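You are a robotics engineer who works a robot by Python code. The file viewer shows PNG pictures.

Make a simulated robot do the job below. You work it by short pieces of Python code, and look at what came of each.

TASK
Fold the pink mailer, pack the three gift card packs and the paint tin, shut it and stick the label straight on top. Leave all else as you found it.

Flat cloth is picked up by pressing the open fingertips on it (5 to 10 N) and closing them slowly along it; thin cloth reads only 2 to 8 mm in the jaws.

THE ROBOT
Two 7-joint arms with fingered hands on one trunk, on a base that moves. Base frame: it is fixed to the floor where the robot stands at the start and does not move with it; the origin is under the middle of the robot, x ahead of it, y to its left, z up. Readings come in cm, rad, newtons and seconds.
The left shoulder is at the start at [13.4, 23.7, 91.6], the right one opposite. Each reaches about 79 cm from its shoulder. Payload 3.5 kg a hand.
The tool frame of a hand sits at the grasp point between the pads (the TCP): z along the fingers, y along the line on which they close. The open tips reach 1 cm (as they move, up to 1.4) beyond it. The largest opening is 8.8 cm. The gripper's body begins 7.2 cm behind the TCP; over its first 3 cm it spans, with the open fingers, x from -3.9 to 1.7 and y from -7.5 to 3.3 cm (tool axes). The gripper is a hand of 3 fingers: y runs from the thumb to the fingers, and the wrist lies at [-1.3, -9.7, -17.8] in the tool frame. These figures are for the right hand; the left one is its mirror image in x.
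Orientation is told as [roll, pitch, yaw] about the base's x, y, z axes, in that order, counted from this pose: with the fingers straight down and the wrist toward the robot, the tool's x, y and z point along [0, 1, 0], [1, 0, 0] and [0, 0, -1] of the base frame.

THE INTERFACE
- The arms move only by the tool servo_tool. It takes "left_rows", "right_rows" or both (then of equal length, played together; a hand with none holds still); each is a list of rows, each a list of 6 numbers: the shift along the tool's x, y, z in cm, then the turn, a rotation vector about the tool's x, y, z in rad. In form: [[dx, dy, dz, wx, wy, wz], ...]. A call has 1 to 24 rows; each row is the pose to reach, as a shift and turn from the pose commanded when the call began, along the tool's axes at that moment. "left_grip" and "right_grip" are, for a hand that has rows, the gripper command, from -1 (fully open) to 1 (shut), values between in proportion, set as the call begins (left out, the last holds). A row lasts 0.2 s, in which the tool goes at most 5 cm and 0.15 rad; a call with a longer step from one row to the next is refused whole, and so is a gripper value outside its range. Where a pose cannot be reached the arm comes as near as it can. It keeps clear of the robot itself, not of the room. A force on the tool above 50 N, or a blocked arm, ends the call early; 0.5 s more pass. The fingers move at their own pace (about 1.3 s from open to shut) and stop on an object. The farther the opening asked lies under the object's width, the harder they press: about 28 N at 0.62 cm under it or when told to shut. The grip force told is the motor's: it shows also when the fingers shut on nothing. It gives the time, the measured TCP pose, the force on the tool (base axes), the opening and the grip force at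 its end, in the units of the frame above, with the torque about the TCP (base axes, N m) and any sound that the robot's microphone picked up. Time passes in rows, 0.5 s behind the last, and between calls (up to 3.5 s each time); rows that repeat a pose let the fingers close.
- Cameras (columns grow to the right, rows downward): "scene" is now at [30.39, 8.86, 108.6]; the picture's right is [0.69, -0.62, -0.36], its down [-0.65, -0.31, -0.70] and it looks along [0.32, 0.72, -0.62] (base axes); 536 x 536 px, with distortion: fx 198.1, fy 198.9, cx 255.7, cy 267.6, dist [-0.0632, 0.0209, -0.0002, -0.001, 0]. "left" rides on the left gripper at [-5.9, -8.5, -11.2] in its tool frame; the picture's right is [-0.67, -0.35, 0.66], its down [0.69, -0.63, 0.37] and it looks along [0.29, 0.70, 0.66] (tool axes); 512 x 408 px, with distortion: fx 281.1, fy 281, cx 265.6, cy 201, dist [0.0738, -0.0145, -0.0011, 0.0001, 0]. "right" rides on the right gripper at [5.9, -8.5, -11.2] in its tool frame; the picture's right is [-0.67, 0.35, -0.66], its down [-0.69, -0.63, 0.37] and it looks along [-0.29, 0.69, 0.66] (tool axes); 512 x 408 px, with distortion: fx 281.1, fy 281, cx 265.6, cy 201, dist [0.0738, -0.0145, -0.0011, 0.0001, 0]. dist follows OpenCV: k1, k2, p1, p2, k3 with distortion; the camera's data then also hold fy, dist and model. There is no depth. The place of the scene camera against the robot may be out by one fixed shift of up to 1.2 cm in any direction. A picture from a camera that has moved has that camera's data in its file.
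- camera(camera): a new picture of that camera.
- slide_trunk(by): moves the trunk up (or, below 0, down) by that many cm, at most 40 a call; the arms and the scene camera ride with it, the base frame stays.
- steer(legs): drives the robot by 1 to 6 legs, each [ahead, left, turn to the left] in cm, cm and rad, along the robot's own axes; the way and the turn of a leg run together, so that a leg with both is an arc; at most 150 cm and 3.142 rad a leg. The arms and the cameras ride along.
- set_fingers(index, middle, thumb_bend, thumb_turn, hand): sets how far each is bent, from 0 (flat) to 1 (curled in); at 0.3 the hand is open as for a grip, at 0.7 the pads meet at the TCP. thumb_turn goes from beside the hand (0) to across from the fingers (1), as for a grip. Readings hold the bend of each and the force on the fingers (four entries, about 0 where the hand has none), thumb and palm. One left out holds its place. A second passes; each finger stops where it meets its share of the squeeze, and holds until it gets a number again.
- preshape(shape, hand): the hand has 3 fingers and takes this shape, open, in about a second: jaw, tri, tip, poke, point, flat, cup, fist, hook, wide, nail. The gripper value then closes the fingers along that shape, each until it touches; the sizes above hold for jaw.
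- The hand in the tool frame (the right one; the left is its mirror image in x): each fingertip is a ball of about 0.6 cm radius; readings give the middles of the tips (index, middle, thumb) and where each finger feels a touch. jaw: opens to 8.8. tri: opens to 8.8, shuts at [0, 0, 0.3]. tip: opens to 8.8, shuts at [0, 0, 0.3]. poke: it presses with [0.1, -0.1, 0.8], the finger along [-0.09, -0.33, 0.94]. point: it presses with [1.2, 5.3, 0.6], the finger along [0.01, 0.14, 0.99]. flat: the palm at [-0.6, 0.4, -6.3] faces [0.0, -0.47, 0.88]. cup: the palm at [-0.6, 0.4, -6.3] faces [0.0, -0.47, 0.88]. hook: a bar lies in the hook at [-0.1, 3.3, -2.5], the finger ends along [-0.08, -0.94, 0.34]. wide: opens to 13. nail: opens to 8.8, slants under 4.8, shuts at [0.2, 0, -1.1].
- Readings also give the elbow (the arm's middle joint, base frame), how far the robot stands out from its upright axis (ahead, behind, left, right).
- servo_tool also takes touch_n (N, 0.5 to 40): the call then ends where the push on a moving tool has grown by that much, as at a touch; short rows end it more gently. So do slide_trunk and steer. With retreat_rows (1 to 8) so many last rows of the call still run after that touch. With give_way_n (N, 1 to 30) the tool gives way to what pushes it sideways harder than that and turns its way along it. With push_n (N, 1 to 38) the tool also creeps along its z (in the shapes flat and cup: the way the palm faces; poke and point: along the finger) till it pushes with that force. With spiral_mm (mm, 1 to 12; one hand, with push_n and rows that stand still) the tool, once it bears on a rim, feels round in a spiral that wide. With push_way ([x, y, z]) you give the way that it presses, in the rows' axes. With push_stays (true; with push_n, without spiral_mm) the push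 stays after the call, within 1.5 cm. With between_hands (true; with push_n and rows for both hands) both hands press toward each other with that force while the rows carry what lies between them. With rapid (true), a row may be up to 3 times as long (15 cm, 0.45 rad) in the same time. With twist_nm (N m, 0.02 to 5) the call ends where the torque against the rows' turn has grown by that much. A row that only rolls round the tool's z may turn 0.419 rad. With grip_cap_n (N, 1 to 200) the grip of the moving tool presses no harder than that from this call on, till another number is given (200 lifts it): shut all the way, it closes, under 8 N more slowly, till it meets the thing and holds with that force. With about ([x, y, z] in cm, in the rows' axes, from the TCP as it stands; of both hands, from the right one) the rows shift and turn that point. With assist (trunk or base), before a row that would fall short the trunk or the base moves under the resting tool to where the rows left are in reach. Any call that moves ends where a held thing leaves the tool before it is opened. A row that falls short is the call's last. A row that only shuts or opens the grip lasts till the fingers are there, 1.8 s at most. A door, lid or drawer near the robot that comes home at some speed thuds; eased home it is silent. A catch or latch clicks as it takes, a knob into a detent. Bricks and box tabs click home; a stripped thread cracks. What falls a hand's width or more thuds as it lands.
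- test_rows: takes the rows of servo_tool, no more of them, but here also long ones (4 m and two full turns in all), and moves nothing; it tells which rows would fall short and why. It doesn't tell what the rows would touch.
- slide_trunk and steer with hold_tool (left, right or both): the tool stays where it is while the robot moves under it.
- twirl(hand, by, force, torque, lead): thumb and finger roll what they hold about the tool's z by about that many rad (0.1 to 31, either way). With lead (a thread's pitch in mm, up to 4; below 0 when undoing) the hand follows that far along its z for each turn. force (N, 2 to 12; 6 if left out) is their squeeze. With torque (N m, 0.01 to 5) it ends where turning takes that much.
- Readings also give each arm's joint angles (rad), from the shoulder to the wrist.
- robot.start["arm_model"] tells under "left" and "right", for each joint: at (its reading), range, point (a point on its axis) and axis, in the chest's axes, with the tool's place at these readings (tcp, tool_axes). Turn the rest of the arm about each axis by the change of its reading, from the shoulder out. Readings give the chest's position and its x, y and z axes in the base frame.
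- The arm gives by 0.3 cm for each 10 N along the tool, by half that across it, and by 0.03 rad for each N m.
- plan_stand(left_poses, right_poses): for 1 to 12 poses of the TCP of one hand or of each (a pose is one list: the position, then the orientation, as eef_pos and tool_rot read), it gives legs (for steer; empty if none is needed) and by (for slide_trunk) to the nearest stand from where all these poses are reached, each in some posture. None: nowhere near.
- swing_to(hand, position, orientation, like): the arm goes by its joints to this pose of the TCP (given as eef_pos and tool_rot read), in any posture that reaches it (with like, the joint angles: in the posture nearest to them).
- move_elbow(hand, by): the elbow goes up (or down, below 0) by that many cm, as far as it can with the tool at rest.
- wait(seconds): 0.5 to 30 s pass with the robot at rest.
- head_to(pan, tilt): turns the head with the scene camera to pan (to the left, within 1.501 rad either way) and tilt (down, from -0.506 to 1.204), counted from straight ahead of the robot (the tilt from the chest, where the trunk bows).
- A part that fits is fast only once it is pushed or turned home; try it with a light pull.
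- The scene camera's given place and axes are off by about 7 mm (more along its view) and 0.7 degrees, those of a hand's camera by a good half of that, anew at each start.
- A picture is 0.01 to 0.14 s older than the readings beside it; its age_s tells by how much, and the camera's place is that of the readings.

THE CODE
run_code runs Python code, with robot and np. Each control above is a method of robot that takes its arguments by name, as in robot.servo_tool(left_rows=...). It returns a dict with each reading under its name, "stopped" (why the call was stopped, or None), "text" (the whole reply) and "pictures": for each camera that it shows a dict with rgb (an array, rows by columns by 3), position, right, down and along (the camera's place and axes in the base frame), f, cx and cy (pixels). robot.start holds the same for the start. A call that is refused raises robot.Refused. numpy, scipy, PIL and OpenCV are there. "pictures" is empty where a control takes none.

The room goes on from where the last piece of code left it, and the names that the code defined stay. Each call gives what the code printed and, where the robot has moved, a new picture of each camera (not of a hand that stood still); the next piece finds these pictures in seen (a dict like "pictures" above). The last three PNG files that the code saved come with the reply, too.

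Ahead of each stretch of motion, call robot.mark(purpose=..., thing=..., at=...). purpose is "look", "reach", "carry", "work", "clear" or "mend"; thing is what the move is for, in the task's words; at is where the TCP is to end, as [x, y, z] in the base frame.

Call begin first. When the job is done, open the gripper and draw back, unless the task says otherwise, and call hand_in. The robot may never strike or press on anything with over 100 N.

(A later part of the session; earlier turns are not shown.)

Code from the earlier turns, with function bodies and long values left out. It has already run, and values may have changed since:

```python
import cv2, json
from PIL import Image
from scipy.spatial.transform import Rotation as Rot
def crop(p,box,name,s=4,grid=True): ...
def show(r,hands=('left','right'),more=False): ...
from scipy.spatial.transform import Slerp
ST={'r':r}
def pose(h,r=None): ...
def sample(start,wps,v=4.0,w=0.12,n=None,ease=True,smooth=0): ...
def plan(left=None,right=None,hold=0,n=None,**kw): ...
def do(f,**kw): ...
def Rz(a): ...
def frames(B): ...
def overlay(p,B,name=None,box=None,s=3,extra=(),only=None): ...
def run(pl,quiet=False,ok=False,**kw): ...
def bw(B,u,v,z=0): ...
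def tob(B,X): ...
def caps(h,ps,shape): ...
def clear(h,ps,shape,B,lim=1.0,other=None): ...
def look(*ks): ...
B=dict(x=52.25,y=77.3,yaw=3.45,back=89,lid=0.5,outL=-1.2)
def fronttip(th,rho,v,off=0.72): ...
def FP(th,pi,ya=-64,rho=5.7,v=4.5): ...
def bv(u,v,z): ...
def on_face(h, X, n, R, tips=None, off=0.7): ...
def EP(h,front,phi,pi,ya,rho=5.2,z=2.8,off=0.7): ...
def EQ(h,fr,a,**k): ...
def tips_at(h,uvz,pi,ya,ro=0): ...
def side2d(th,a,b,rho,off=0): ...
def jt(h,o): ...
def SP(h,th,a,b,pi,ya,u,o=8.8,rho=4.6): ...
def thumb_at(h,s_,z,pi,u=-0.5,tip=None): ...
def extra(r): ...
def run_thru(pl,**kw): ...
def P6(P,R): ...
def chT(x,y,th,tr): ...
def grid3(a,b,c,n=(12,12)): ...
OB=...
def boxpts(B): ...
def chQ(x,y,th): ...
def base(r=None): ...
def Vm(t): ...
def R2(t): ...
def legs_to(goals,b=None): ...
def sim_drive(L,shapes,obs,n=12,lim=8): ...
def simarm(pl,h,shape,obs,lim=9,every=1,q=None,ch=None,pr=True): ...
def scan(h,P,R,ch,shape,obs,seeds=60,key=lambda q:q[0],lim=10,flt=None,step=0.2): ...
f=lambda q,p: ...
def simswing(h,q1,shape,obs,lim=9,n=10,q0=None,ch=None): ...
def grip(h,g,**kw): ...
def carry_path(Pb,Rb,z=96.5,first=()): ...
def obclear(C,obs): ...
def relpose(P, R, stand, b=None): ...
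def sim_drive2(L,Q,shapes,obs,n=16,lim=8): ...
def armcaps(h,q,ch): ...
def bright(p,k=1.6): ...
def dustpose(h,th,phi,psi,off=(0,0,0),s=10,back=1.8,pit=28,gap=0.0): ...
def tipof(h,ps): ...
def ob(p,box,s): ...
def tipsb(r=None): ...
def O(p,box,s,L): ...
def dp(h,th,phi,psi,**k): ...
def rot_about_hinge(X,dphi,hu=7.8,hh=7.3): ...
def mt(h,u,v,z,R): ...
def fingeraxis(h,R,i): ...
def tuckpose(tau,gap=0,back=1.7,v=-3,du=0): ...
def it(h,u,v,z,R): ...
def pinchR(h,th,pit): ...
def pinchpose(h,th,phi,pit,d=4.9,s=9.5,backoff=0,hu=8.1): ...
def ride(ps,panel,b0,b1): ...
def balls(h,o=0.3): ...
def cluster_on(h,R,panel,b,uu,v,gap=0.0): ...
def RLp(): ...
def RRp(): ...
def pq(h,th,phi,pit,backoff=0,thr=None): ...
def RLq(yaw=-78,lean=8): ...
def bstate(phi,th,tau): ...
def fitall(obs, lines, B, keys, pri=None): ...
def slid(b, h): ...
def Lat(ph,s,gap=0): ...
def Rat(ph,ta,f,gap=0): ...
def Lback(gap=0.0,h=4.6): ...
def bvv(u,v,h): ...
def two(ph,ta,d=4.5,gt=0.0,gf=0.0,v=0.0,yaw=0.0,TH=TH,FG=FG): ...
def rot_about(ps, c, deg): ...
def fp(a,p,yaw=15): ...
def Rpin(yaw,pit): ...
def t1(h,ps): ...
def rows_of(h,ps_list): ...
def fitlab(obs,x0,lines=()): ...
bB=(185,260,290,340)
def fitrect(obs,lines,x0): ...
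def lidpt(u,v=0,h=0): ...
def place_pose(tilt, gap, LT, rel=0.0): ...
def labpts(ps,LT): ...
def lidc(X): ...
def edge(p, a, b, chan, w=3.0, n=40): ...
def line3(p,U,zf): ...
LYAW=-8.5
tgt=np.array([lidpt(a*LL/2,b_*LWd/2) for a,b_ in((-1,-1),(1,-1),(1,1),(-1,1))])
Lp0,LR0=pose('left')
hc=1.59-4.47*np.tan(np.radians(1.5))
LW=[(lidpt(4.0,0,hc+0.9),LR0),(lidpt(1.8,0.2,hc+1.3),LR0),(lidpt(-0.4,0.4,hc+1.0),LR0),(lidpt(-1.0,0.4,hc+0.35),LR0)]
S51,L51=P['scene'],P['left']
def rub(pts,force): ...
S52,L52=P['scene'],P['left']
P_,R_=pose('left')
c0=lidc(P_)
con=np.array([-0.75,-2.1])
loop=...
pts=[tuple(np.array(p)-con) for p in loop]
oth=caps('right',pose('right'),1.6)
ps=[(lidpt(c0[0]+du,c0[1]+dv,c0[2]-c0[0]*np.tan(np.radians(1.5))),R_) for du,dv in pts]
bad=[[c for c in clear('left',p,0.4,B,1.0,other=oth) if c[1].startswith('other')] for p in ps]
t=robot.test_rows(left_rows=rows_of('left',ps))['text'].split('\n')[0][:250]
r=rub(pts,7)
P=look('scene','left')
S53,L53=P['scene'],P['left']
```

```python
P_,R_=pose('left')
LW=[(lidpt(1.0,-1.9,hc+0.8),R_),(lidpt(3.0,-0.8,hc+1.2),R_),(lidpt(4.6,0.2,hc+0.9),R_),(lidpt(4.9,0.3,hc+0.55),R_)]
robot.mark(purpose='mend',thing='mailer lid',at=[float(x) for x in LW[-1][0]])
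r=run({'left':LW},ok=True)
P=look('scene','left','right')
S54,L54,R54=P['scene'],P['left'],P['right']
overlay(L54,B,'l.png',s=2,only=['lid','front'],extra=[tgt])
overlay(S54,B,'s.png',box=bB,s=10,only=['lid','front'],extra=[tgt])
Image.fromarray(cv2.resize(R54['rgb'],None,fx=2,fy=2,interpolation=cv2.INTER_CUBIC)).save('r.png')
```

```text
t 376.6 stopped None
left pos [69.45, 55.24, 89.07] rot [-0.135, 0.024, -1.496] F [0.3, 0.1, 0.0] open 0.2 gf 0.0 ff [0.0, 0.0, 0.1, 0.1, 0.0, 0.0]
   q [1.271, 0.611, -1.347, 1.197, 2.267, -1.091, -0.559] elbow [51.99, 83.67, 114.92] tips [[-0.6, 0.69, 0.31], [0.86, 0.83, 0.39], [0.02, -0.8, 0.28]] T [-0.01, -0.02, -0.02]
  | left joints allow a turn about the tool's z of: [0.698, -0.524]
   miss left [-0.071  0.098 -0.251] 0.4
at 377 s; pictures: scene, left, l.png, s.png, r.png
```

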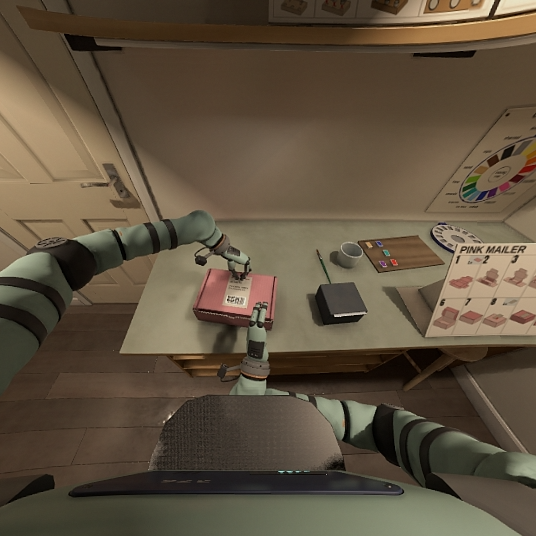

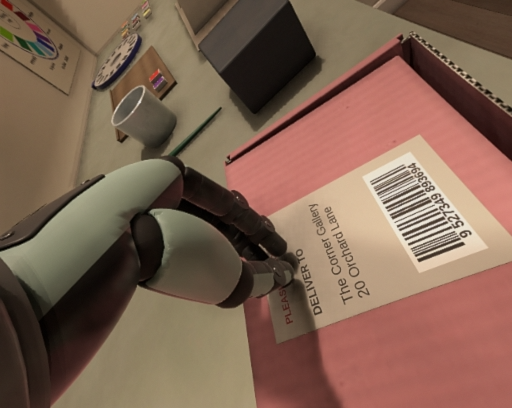

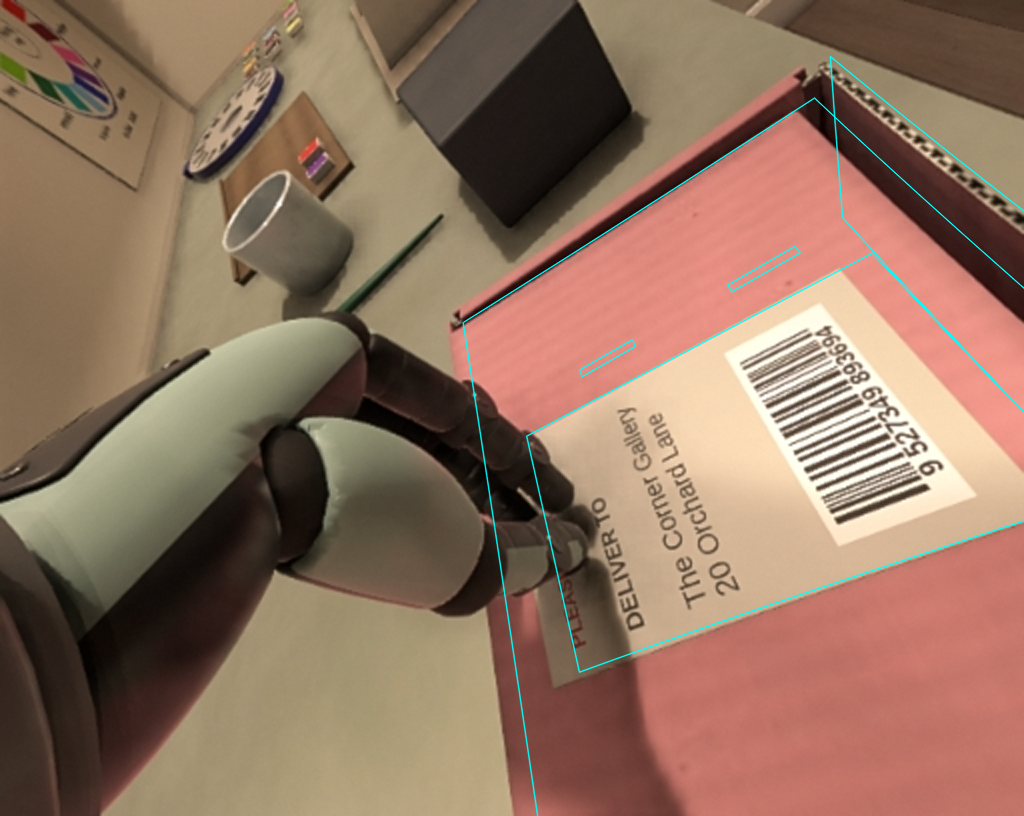

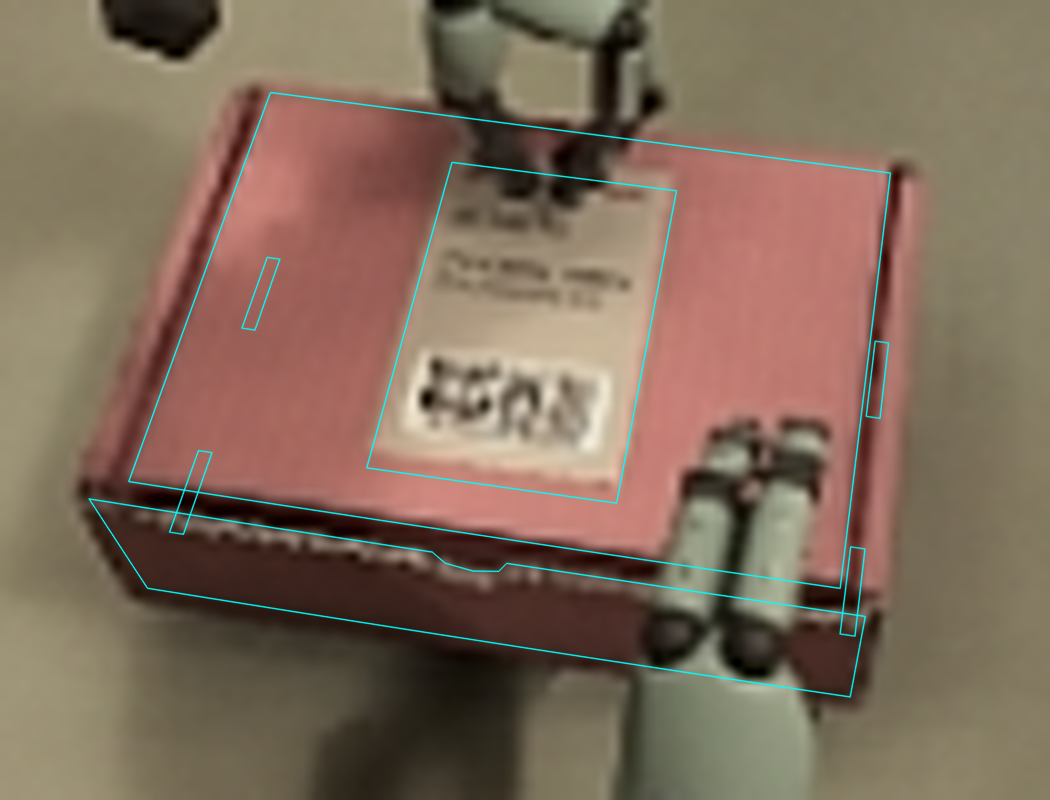

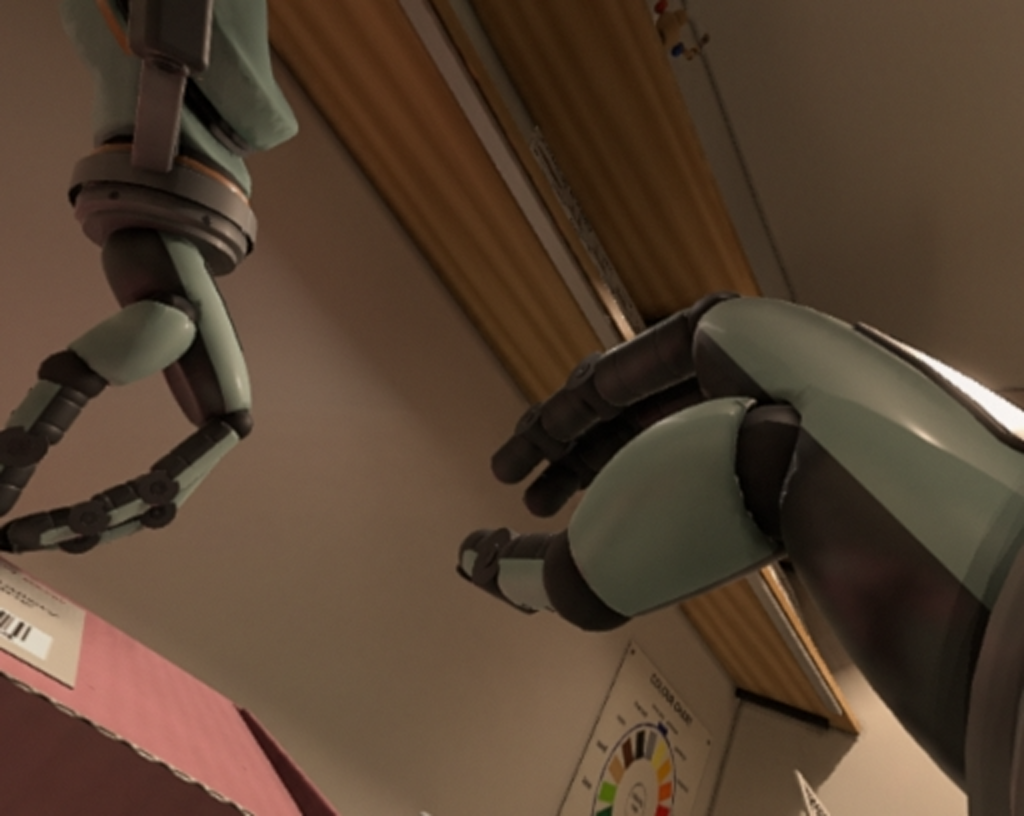

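```python
P_,R_=pose('left');c0=lidc(P_)
def rw(du,dz): return list(map(float,R_.T@(Rz(LYAW)@np.array([du,0,0]))+np.array([0,0,dz])))+[0,0,0]
rows=[rw(0,0.4),rw(0,0.7),rw(0,0.75),rw(-0.25,0.75),rw(-0.6,0.75),rw(-1.0,0.75),rw(-1.4,0.75),rw(-1.7,0.75)]
robot.mark(purpose='mend',thing='mailer lid',at=[float(x) for x in lidpt(3.1,0.3,hc)])
r=do('servo_tool',left_rows=rows,push_n=12);show(r,('left',),more=True)
print(np.round(lidc(pose('left')[0]),2),r['left_touch'])
P=look('scene','left')
S55,L55=P['scene'],P['left']
overlay(L55,B,'l.png',s=2,only=['lid','front'],extra=[tgt])
overlay(S55,B,'s.png',box=bB,s=10,only=['lid','front'],extra=[tgt])
```

```text
t 378.7 stopped None
left pos [67.7, 55.42, 88.5] rot [-0.126, 0.023, -1.493] F [3.7, 0.5, 11.9] open 0.42 gf 0.1 ff [0.1, 11.4, 0.1, 0.1, 0.1, 0.0]
   q [1.246, 0.653, -1.356, 1.3, 2.206, -1.035, -0.522] elbow [51.5, 85.13, 114.59] tips [[-0.6, 0.69, 0.31], [0.88, 0.51, 0.11], [0.0, -0.88, 0.22]] T [-0.01, -0.18, 0.0]
  | left joints allow a turn about the tool's z of: [0.873, -0.524]
[3.06 0.31 1.33] [None, [1.27, 0.28, 0.82], None]
at 379 s; pictures: scene, left, l.png, s.png
```

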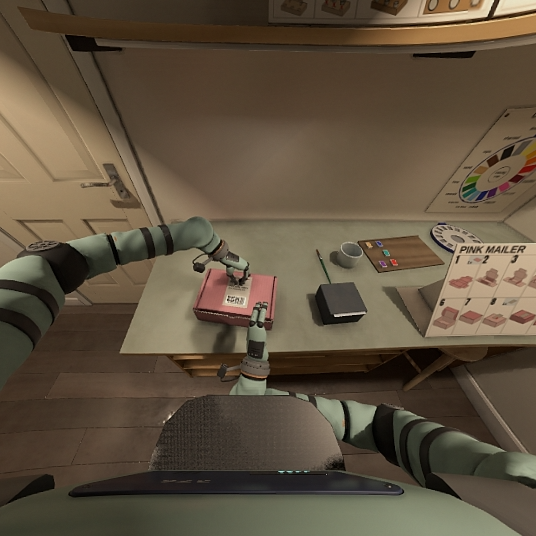

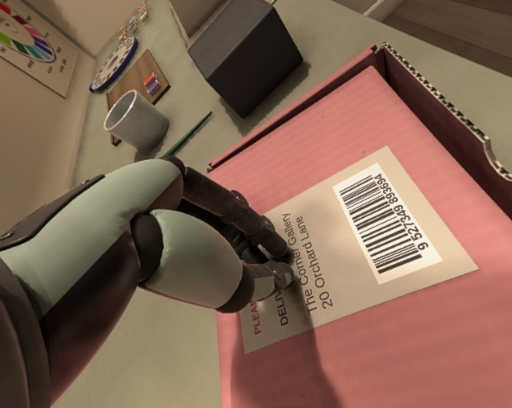

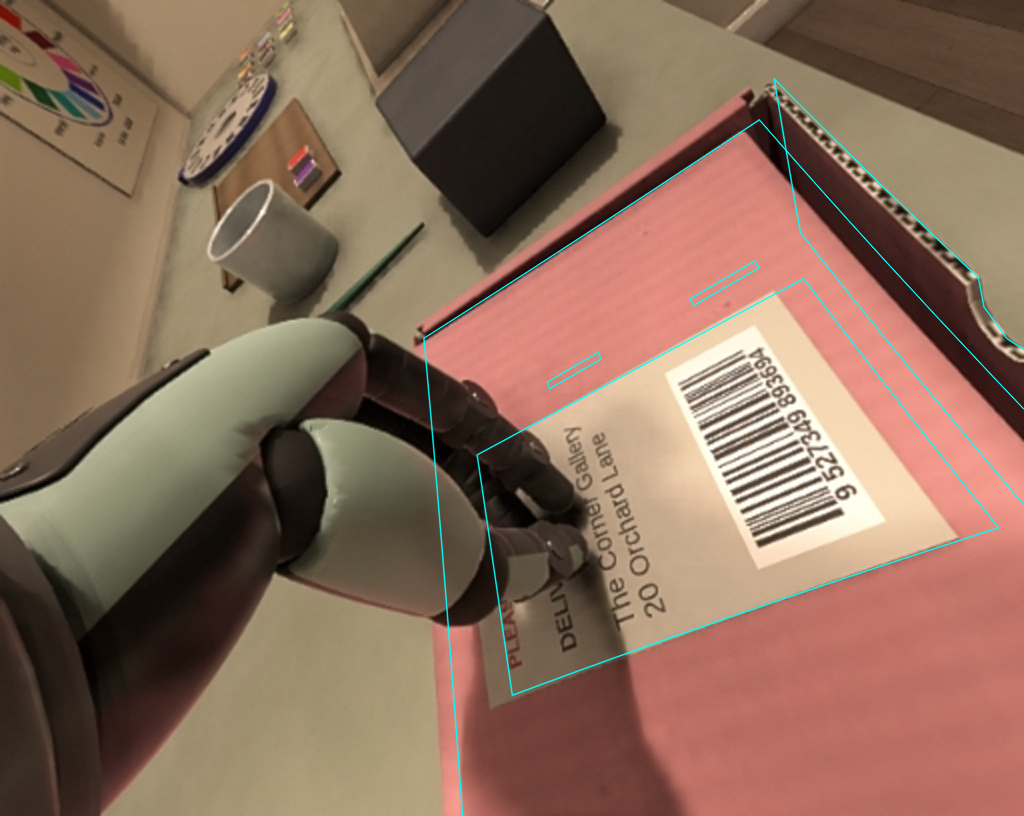

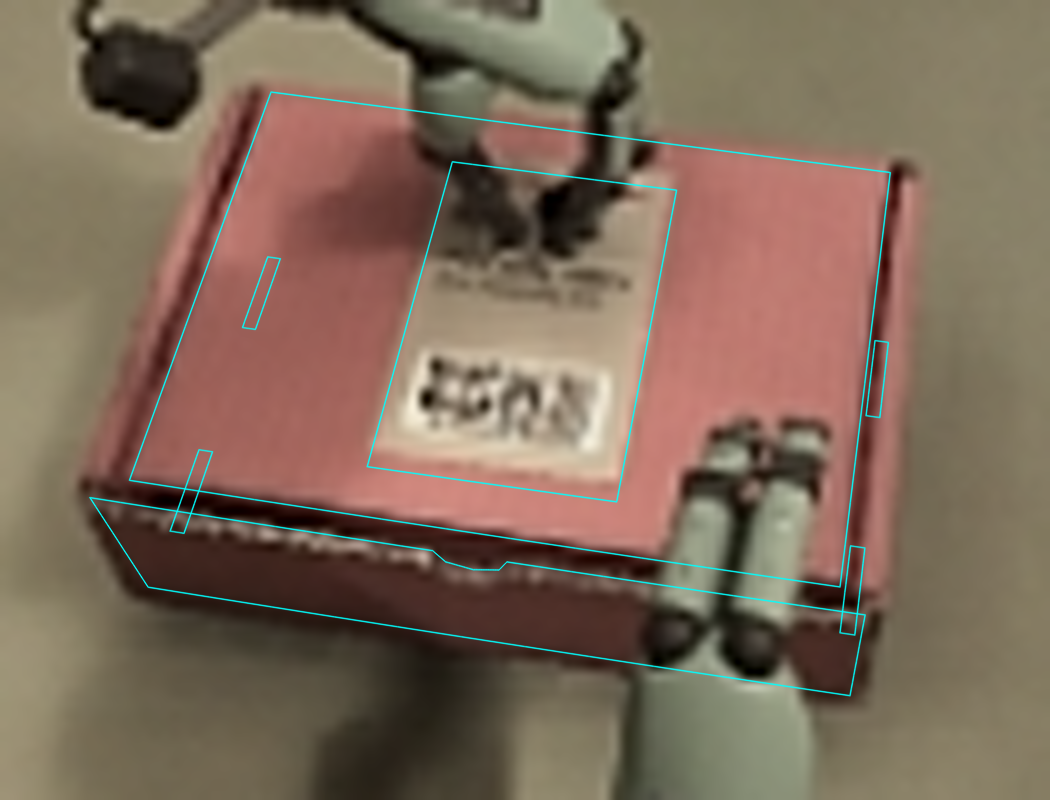

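```python
B.update(back=86.8,lid=94.7,front=85.0,tuck=84.5,yaw=-8.6,x=64.62,y=55.56)
overlay(S55,B,'s.png',box=bB,s=10,only=['lid','front','back'])
Lp0,LR0=pose('left');Rp0,RR0=pose('right')
vv=-2.6
LR=RLq(-80,10)
Lb=cluster_on('left',LR,'back',B,7.62+5.9,vv+0.6,0.3)
Rq=Rpin(B['yaw']+8,48)
tips=np.array(ST['r']['right_fingertips'])
def Rfront(gap):
    Rp,tp=frames(B)['front'];no=-Rp[:,2]
    Bl=tips[:2]@Rq.T;c=Bl.mean(0);d=((Bl-c)@no).min()
    return (Rp@np.array([-(7.65+6.0),vv,0])+tp+no*(0.85+gap-d)-c,Rq)
Rf_=Rfront(0.4)
print(np.round(tob(B,Lb[0]),1),np.round(tob(B,Rf_[0]),1),np.round(tob(B,Lp0),1),np.round(tob(B,Rp0),1))
LWp=[(Lp0+bvv(0.5,0,1.6),LR0),(bw(B,8.2,vv+1,10.2),LR),(bw(B,10.2,vv+0.7,9.0),LR),(Lb[0]+bvv(0.4,0,0.6),LR),Lb]
sl=Slerp([0,1],Rot.from_matrix(np.array([RR0,Rq])))
RWp=[(bw(B,-12.3,-5,11),sl(0.55).as_matrix()),(Rf_[0]+bvv(-1.3,0,1.0),sl(0.95).as_matrix()),Rf_]
pl=plan(left=LWp,right=RWp,v=1.9,w=0.1,smooth=1)
for i in range(len(pl['left'])):
    print(i,np.round(tob(B,pl['left'][i][0]),1),clear('left',pl['left'][i],0.4,B,0.5),np.round(tob(B,pl['right'][i][0]),1),clear('right',pl['right'][i],1.6,B,0.8))
print(robot.test_rows(right_rows=rows_of('right',pl['right']),left_rows=rows_of('left',pl['left']))['text'].split('\n')[0][:300])
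```

```text
[ 9.4 -1.8  6.1] [-10.8  -2.5   5.1] [3.1 0.3 8.3] [-9.  -8.1 15.3]
0 [3.4 0.3 9.1] [] [-9.5 -7.6 14.6] []
1 [4.3 0.  9.7] [] [-10.3  -6.9  13.6] []
2 [ 5.5 -0.5 10. ] [] [-11.2  -6.   12.4] []
3 [ 6.9 -1.1 10.1] [] [-11.9  -5.2  11.2] []
4 [ 8.3 -1.5  9.9] [] [-12.2  -4.4   9.9] []
5 [ 9.4 -1.8  9.3] [] [-12.2  -3.7   8.4] []
6 [ 9.9 -1.8  8.2] [] [-12.  -3.   7.] []
7 [ 9.7 -1.8  7. ] [] [-11.4  -2.6   5.8] []
8 [ 9.4 -1.8  6.1] [('idx2', 'back', 0.3), ('thumb2', 'back', 0.5)] [-10.8  -2.5   5.1] [('mid2', 'front', 0.7)]
every row is in reach
at 379 s; pictures: scene, s.png
```

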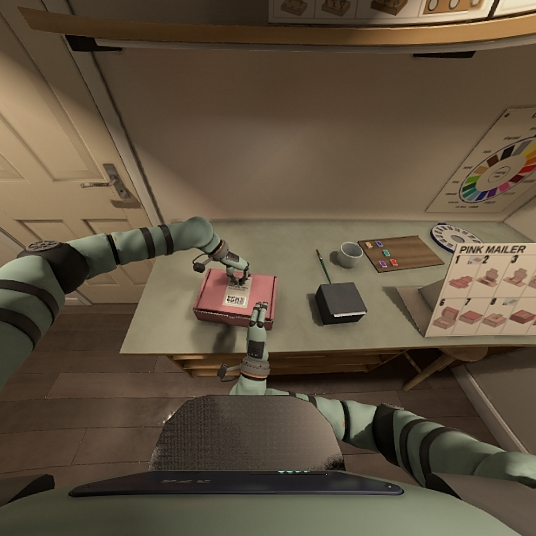

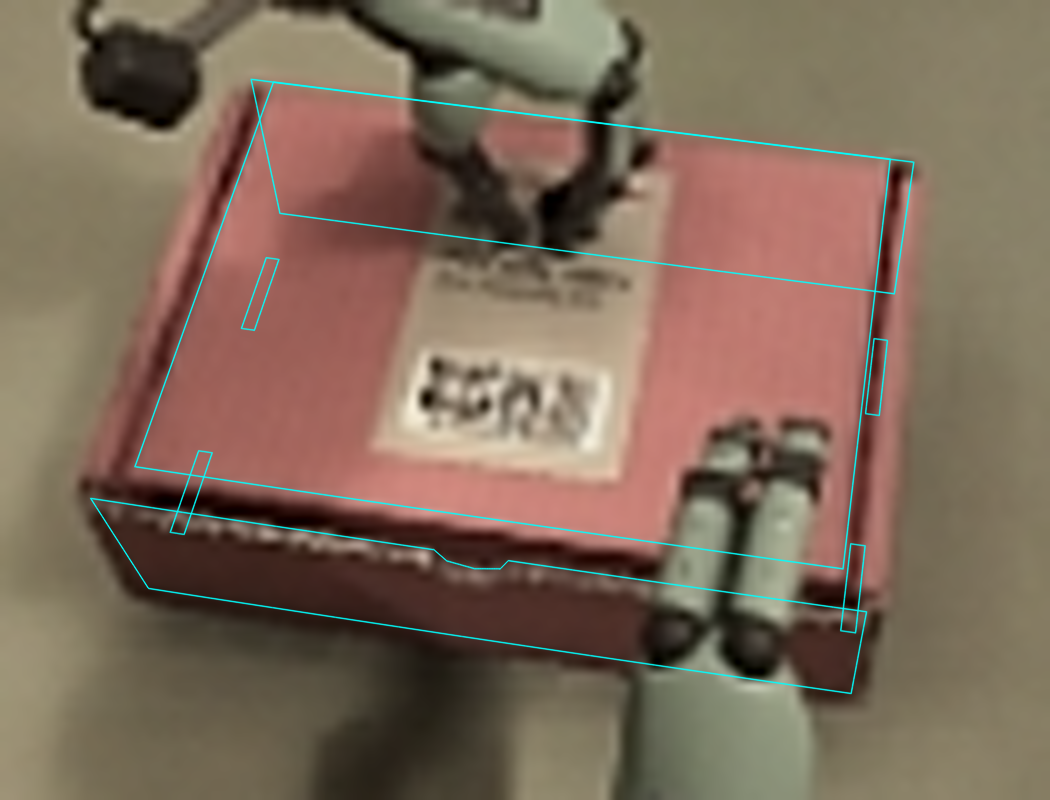

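```python
robot.mark(purpose='mend',thing='front and back walls of the mailer',at=[float(x) for x in Rf_[0]])
r=run_thru(pl)
ds=[0.3,0.6,0.85,1.1,1.3,1.5]
pl2={'left':[(Lb[0]+bvv(-d*0.95,0,0),LR) for d in ds],'right':[(Rf_[0]+bvv(d,0,0),Rq) for d in ds]}
r=run(pl2,touch_n=8,ok=True)
tipsb()
P=look('scene','left','right')
S56,L56,R56=P['scene'],P['left'],P['right']
b=dict(B);b.update(back=90.5,lid=91,front=90)
overlay(L56,b,'l.png',s=2,only=['lid','front','back'])
overlay(R56,b,'r.png',s=2,only=['lid','front','back'])
overlay(S56,b,'s.png',box=bB,s=10,only=['lid','front'],extra=[tgt])
```

```text
t 381.7 stopped None
left pos [73.43, 52.5, 85.82] rot [-0.181, 0.029, -1.554] F [0.0, -0.2, 0.3] open 0.45 gf 0.0 ff [0.2, 0.1, 0.0, 0.1, 0.1, 0.0]
   q [1.297, 0.234, -1.236, 0.499, 2.421, -1.379, -0.824] elbow [52.61, 72.49, 112.32] tips [[-0.6, 0.69, 0.31], [0.91, 0.73, 0.31], [-0.03, -0.77, 0.21]] T [0.01, 0.0, 0.02]
right pos [53.4, 54.87, 85.25] rot [0.003, -0.838, -0.015] F [0.8, 0.2, 0.0] open 1.58 gf 0.1 ff [0.1, 0.0, 0.1, 0.1, 0.0, 0.0]
   q [0.25, 0.161, -1.321, 1.73, -0.763, -1.693, 2.032] elbow [27.83, 25.76, 91.88] tips [[0.45, 1.3, 0.38], [-0.96, 1.35, 0.45], [0.05, -1.46, 0.18]] T [0.02, 0.0, 0.0]
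  | left joints allow a turn about the tool's z of: [0.0, -2.443] | right joints allow a turn about the tool's z of: [0.349, -2.967]
t 383.4 stopped stopped in row 6 (right hand): the force on the tool changed by as much as was asked; the commanded pose now lies on the row's line, as far along as the tool got
left pos [72.78, 52.41, 86.28] rot [-0.171, 0.029, -1.537] F [3.8, -0.8, 0.1] open 0.37 gf 0.1 ff [3.7, 0.0, 0.0, 0.1, 0.1, 0.0]
   q [1.279, 0.316, -1.253, 0.672, 2.375, -1.307, -0.75] elbow [52.52, 75.28, 112.5] tips [[-0.48, 0.82, 0.4], [0.91, 0.73, 0.31], [-0.03, -0.77, 0.21]] T [-0.04, 0.01, 0.0]
right pos [54.53, 54.66, 85.51] rot [0.001, -0.841, -0.018] F [-5.2, 1.0, 1.1] open 1.65 gf 0.1 ff [0.1, 5.0, 0.0, 0.0, 0.0, 0.1]
   q [0.265, 0.166, -1.3, 1.724, -0.756, -1.67, 2.025] elbow [28.5, 25.51, 91.84] tips [[0.45, 1.3, 0.38], [-0.94, 1.27, 0.36], [-0.04, -1.41, 0.17]] T [-0.01, -0.12, -0.07]
  | left joints allow a turn about the tool's z of: [0.0, -2.618] | right joints allow a turn about the tool's z of: [0.524, -2.967] | stopped in row 6 (right hand): the force on the tool changed by as much as was asked; the commanded pose now lies on the row's line, as far along as the tool got
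   miss left [ 0.595 -0.175 -0.051] 0.7
   miss right [-0.542  0.198  0.161] 0.4
left index [ 8.16 -2.79  5.74] touch [[7.68, -2.76, 5.6], None, None]
right index [-8.76 -1.8   6.03] touch [None, [-7.88, -3.12, 7.2], None]
at 383 s; pictures: scene, right, left, l.png, r.png, s.png
```

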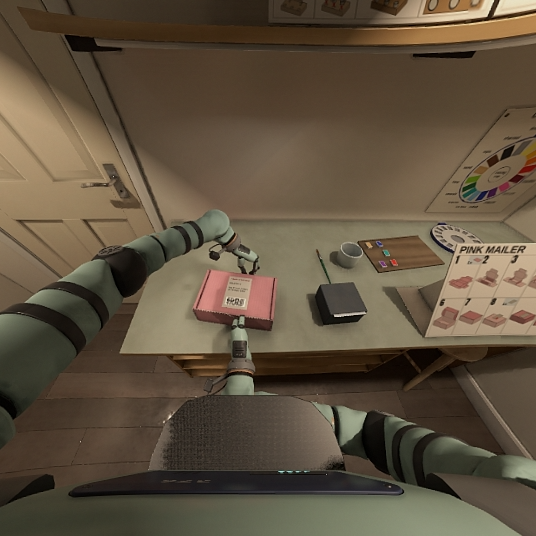

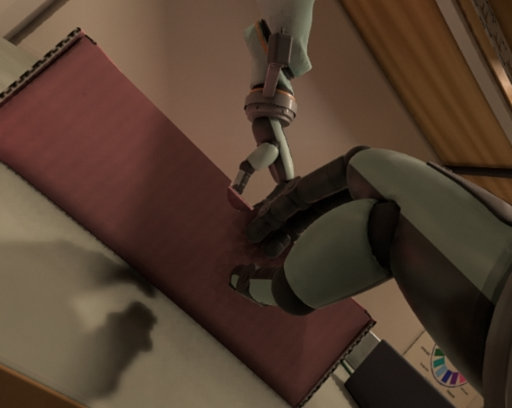

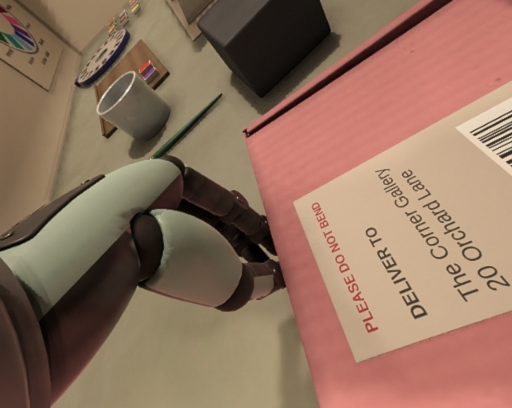

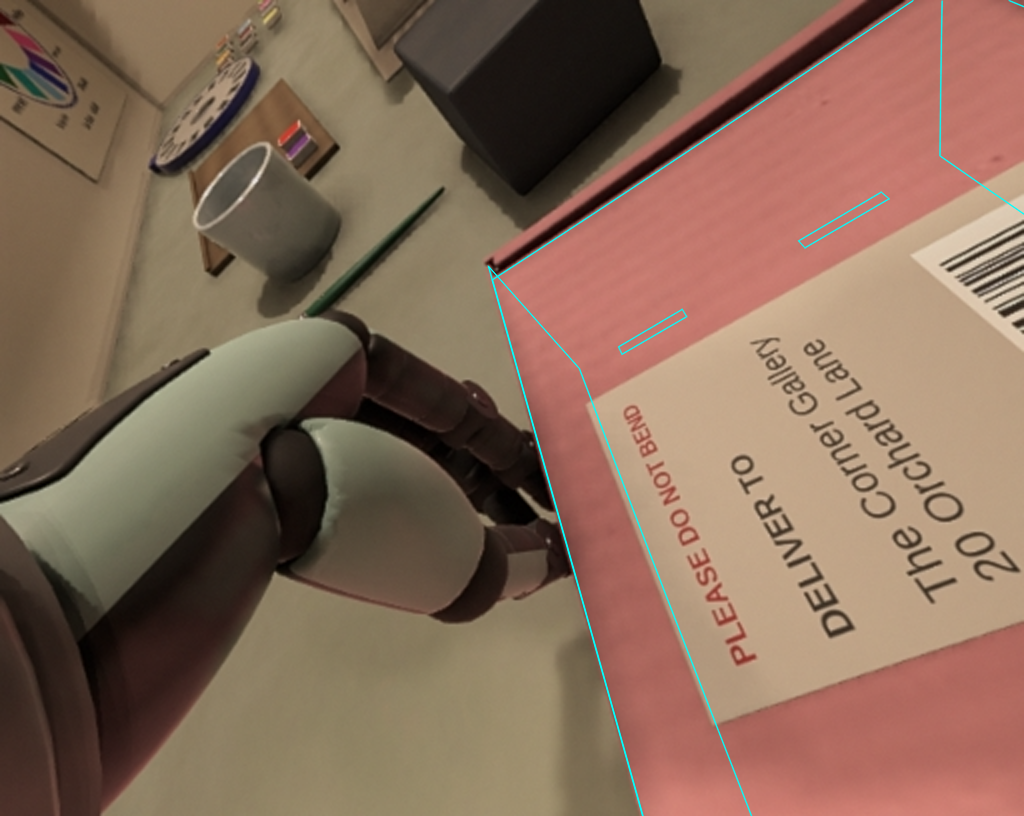

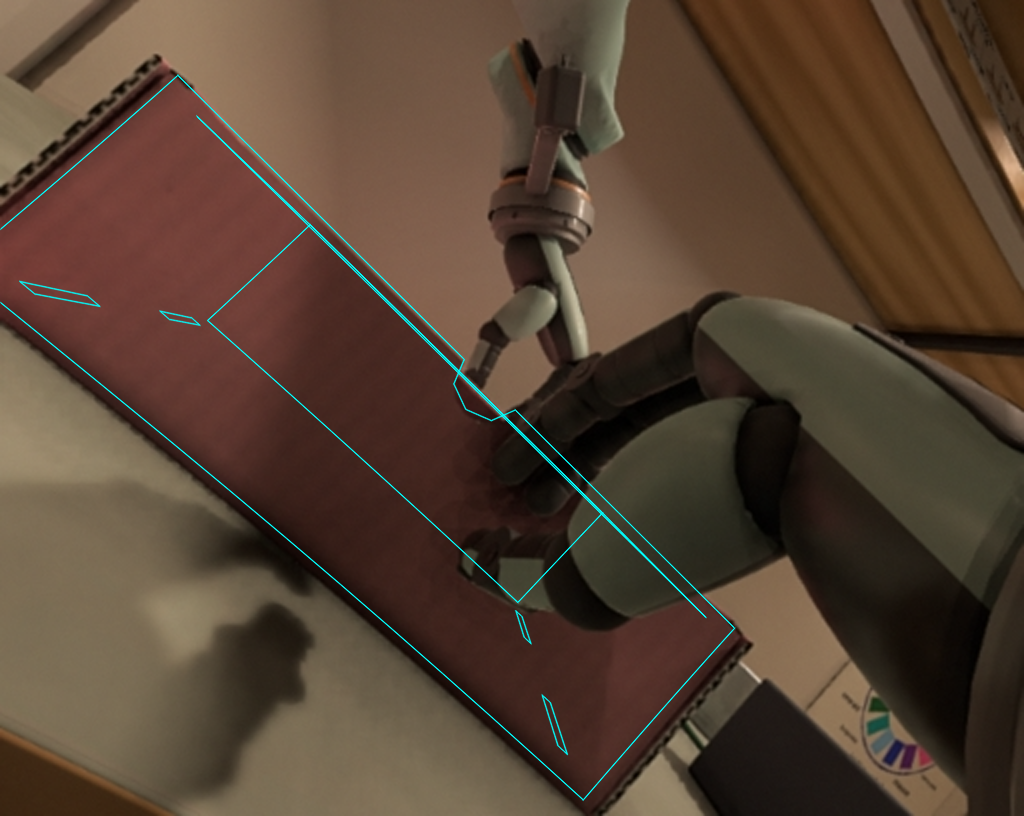

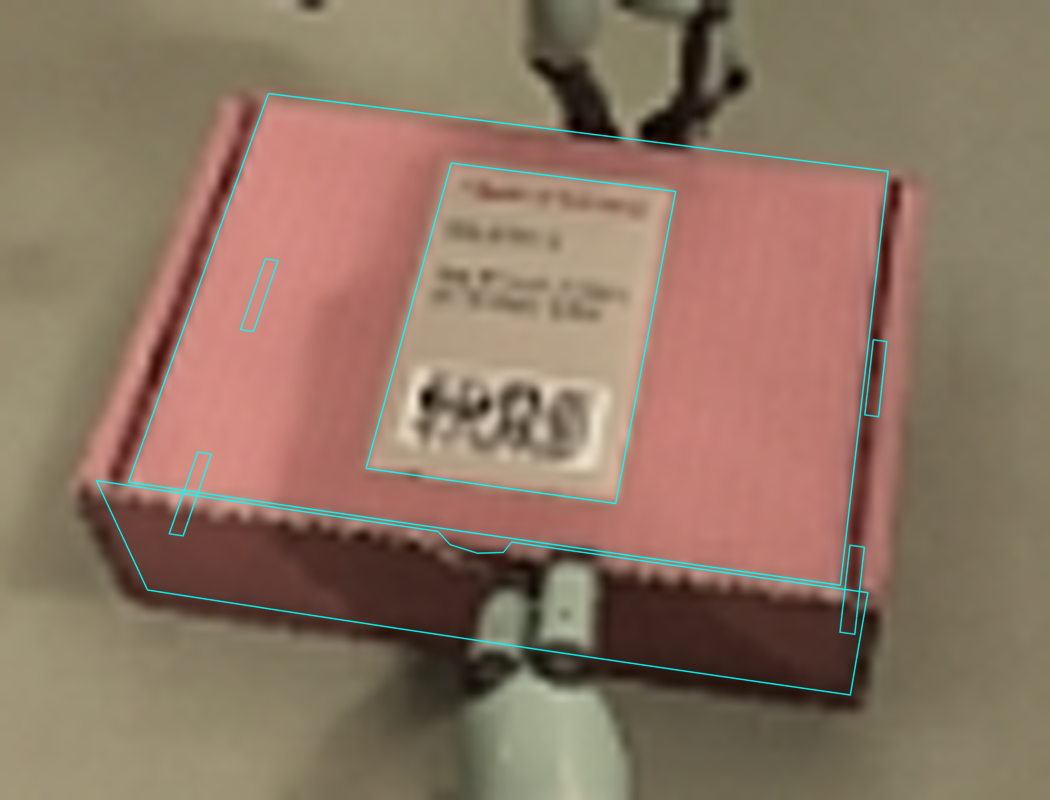

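```python
Lp0,LR0=pose('left');Rp0,RR0=pose('right')
LWp=[(Lp0+bvv(0.9,0,0.6),LR0),(Lp0+bvv(1.1,0.5,3.0),LR0),(Lp0+bvv(0.3,3,6.5),LR0)]
RWp=[(Rp0+bvv(-1.2,0,0.2),RR0),(Rp0+bvv(-2.4,-0.8,2.2),RR0),(Rp0+bvv(-2.6,-3.5,5.5),RR0)]
plA=plan(left=LWp,right=RWp,v=2.2,w=0.1,smooth=1)
Lend=(np.array([60,74,101.]),RLq(-55,0));Rend=(np.array([50,36,100.]),Rpin(10,45))
nB=7
plB={'left':sample(plA['left'][-1],[(np.array([68,64,98.]),RLq(-70,5)),Lend],n=nB,smooth=1),'right':sample(plA['right'][-1],[Rend],n=nB)}
t=robot.test_rows(right_rows=rows_of('right',plA['right']+plB['right']),left_rows=rows_of('left',plA['left']+plB['left']))['text'].split('\n')[0][:300];print(t)
for i in range(nB):
    c=clear('left',plB['left'][i],8.8,B,1.5)+clear('right',plB['right'][i],8.8,B,1.0);oc=obclear(caps('right',plB['right'][i],8.8),{'disp':OB['disp']})
    print(i,c,oc['disp'])
assert 'every row' in t
robot.mark(purpose='clear',thing='pink mailer',at=[float(x) for x in Rend[0]])
r=run_thru(plA)
r=run_thru(plB,left_grip=-1,right_grip=-1)
P=look('scene','left','right')
S57,L57,R57=P['scene'],P['left'],P['right']
crop(S57,bB,'s.png',s=10,grid=False)
Image.fromarray(cv2.resize(L57['rgb'],None,fx=2,fy=2,interpolation=cv2.INTER_CUBIC)).save('l.png')
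Image.fromarray(cv2.resize(R57['rgb'],None,fx=2,fy=2,interpolation=cv2.INTER_CUBIC)).save('r.png')
```

```text
right hand would fall short: row 10, 11, 12 (row 10: joint 4 at its end (1 is at the shoulder); short by 1.7 cm and 0.017 rad; the last pose is in reach with the trunk moved by 5.0 cm; with assist the robot looks for a place from which the rows are in reach)
0 [] (20.6, 'mid2')
1 [] (18.3, 'thumb2')
2 [] (16.1, 'thumb2')
3 [] (14.2, 'thumb2')
4 [] (12.8, 'thumb2')
5 [] (12.0, 'thumb2')
6 [] (11.8, 'thumb2')
Traceback (most recent call last):
  File "code234", line 12, in <module>
    assert 'every row' in t
           ^^^^^^^^^^^^^^^^
AssertionError
at 383 s; pictures: scene
```

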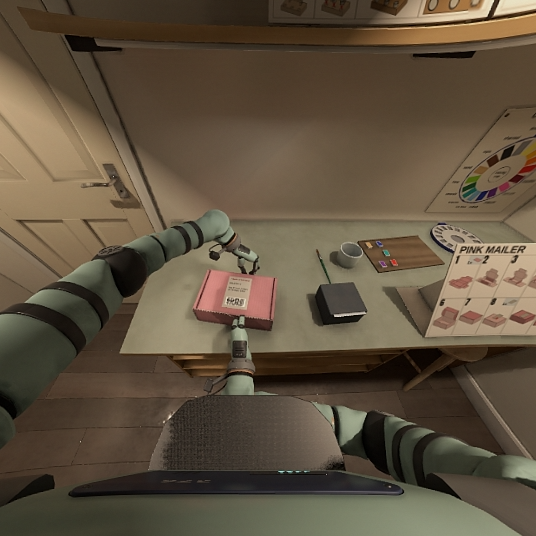

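```python
Rend=(np.array([48.5,37,94.]),Rpin(8,55))
plB['right']=sample(plA['right'][-1],[(np.array([49.5,45,93.5]),Rpin(3,52)),Rend],n=nB,smooth=1)
t=robot.test_rows(right_rows=rows_of('right',plA['right']+plB['right']),left_rows=rows_of('left',plA['left']+plB['left']))['text'].split('\n')[0][:300];print(t)
bad=[]
for i in range(nB):
    bad+=clear('left',plB['left'][i],8.8,B,1.5)+clear('right',plB['right'][i],8.8,B,1.0)
print(bad,obclear(caps('right',Rend,8.8),{'disp':OB['disp']})['disp'])
assert 'every row' in t and not bad
robot.mark(purpose='clear',thing='pink mailer',at=[float(x) for x in Rend[0]])
r=run_thru(plA)
r=run_thru(plB,left_grip=-1,right_grip=-1)
P=look('scene','left','right')
S57,L57,R57=P['scene'],P['left'],P['right']
crop(S57,bB,'s.png',s=10,grid=False)
Image.fromarray(cv2.resize(L57['rgb'],None,fx=2,fy=2,interpolation=cv2.INTER_CUBIC)).save('l.png')
Image.fromarray(cv2.resize(R57['rgb'],None,fx=2,fy=2,interpolation=cv2.INTER_CUBIC)).save('r.png')
```

```text
every row is in reach
[] (10.0, 'thumb2')
t 384.7 stopped None
left pos [73.5, 55.53, 92.83] rot [-0.169, 0.029, -1.544] F [0.2, -0.1, -0.2] open 0.36 gf 0.1 ff [0.0, 0.1, 0.0, 0.1, 0.0, 0.0]
   q [1.333, 0.487, -1.216, 0.88, 2.407, -1.4, -0.611] elbow [53.15, 79.68, 115.5] tips [[-0.57, 0.72, 0.26], [0.91, 0.73, 0.31], [-0.03, -0.77, 0.21]] T [-0.01, 0.0, 0.03]
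right pos [51.44, 51.63, 90.92] rot [-0.003, -0.831, -0.004] F [0.0, -1.1, 0.9] open 1.66 gf 0.0 ff [0.0, 0.1, 0.0, 0.1, 0.0, 0.0]
   q [0.206, 0.269, -1.312, 2.039, -0.712, -1.745, 1.859] elbow [26.54, 22.26, 91.95] tips [[0.45, 1.3, 0.38], [-0.86, 1.37, 0.31], [-0.04, -1.41, 0.17]] T [0.0, -0.02, 0.01]
  | left joints allow a turn about the tool's z of: [0.175, -2.793] | right joints allow a turn about the tool's z of: [0.524, -3.84]
t 387.2 stopped None
left pos [60.01, 73.77, 101.16] rot [-0.004, 0.006, -1.112] F [0.1, -0.1, 0.4] open 8.16 gf 0.0 ff [0.1, 0.0, 0.0, 0.0, 0.1, 0.1]
   q [1.159, 1.511, -1.211, 2.105, 2.018, -0.848, -0.136] elbow [36.67, 102.33, 125.41] tips [[-0.55, 4.64, 0.27], [0.88, 4.97, 0.24], [-0.05, -5.0, 0.09]] T [-0.01, 0.03, -0.01]
right pos [48.48, 36.92, 94.04] rot [0.0, -0.96, 0.137] F [-0.3, -0.2, 1.3] open 8.25 gf 0.0 ff [0.0, 0.1, 0.0, 0.0, 0.0, 0.1]
   q [0.161, 0.946, -1.368, 2.405, -0.911, -1.592, 2.143] elbow [24.88, 4.54, 101.56] tips [[0.47, 4.81, 0.35], [-0.95, 5.0, 0.42], [-0.03, -5.02, 0.13]] T [0.01, 0.01, -0.04]
  | left joints allow a turn about the tool's z of: [1.396, -1.92] | right joints allow a turn about the tool's z of: [1.571, -0.873]
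at 387 s; pictures: scene, right, left, s.png, l.png, r.png
```

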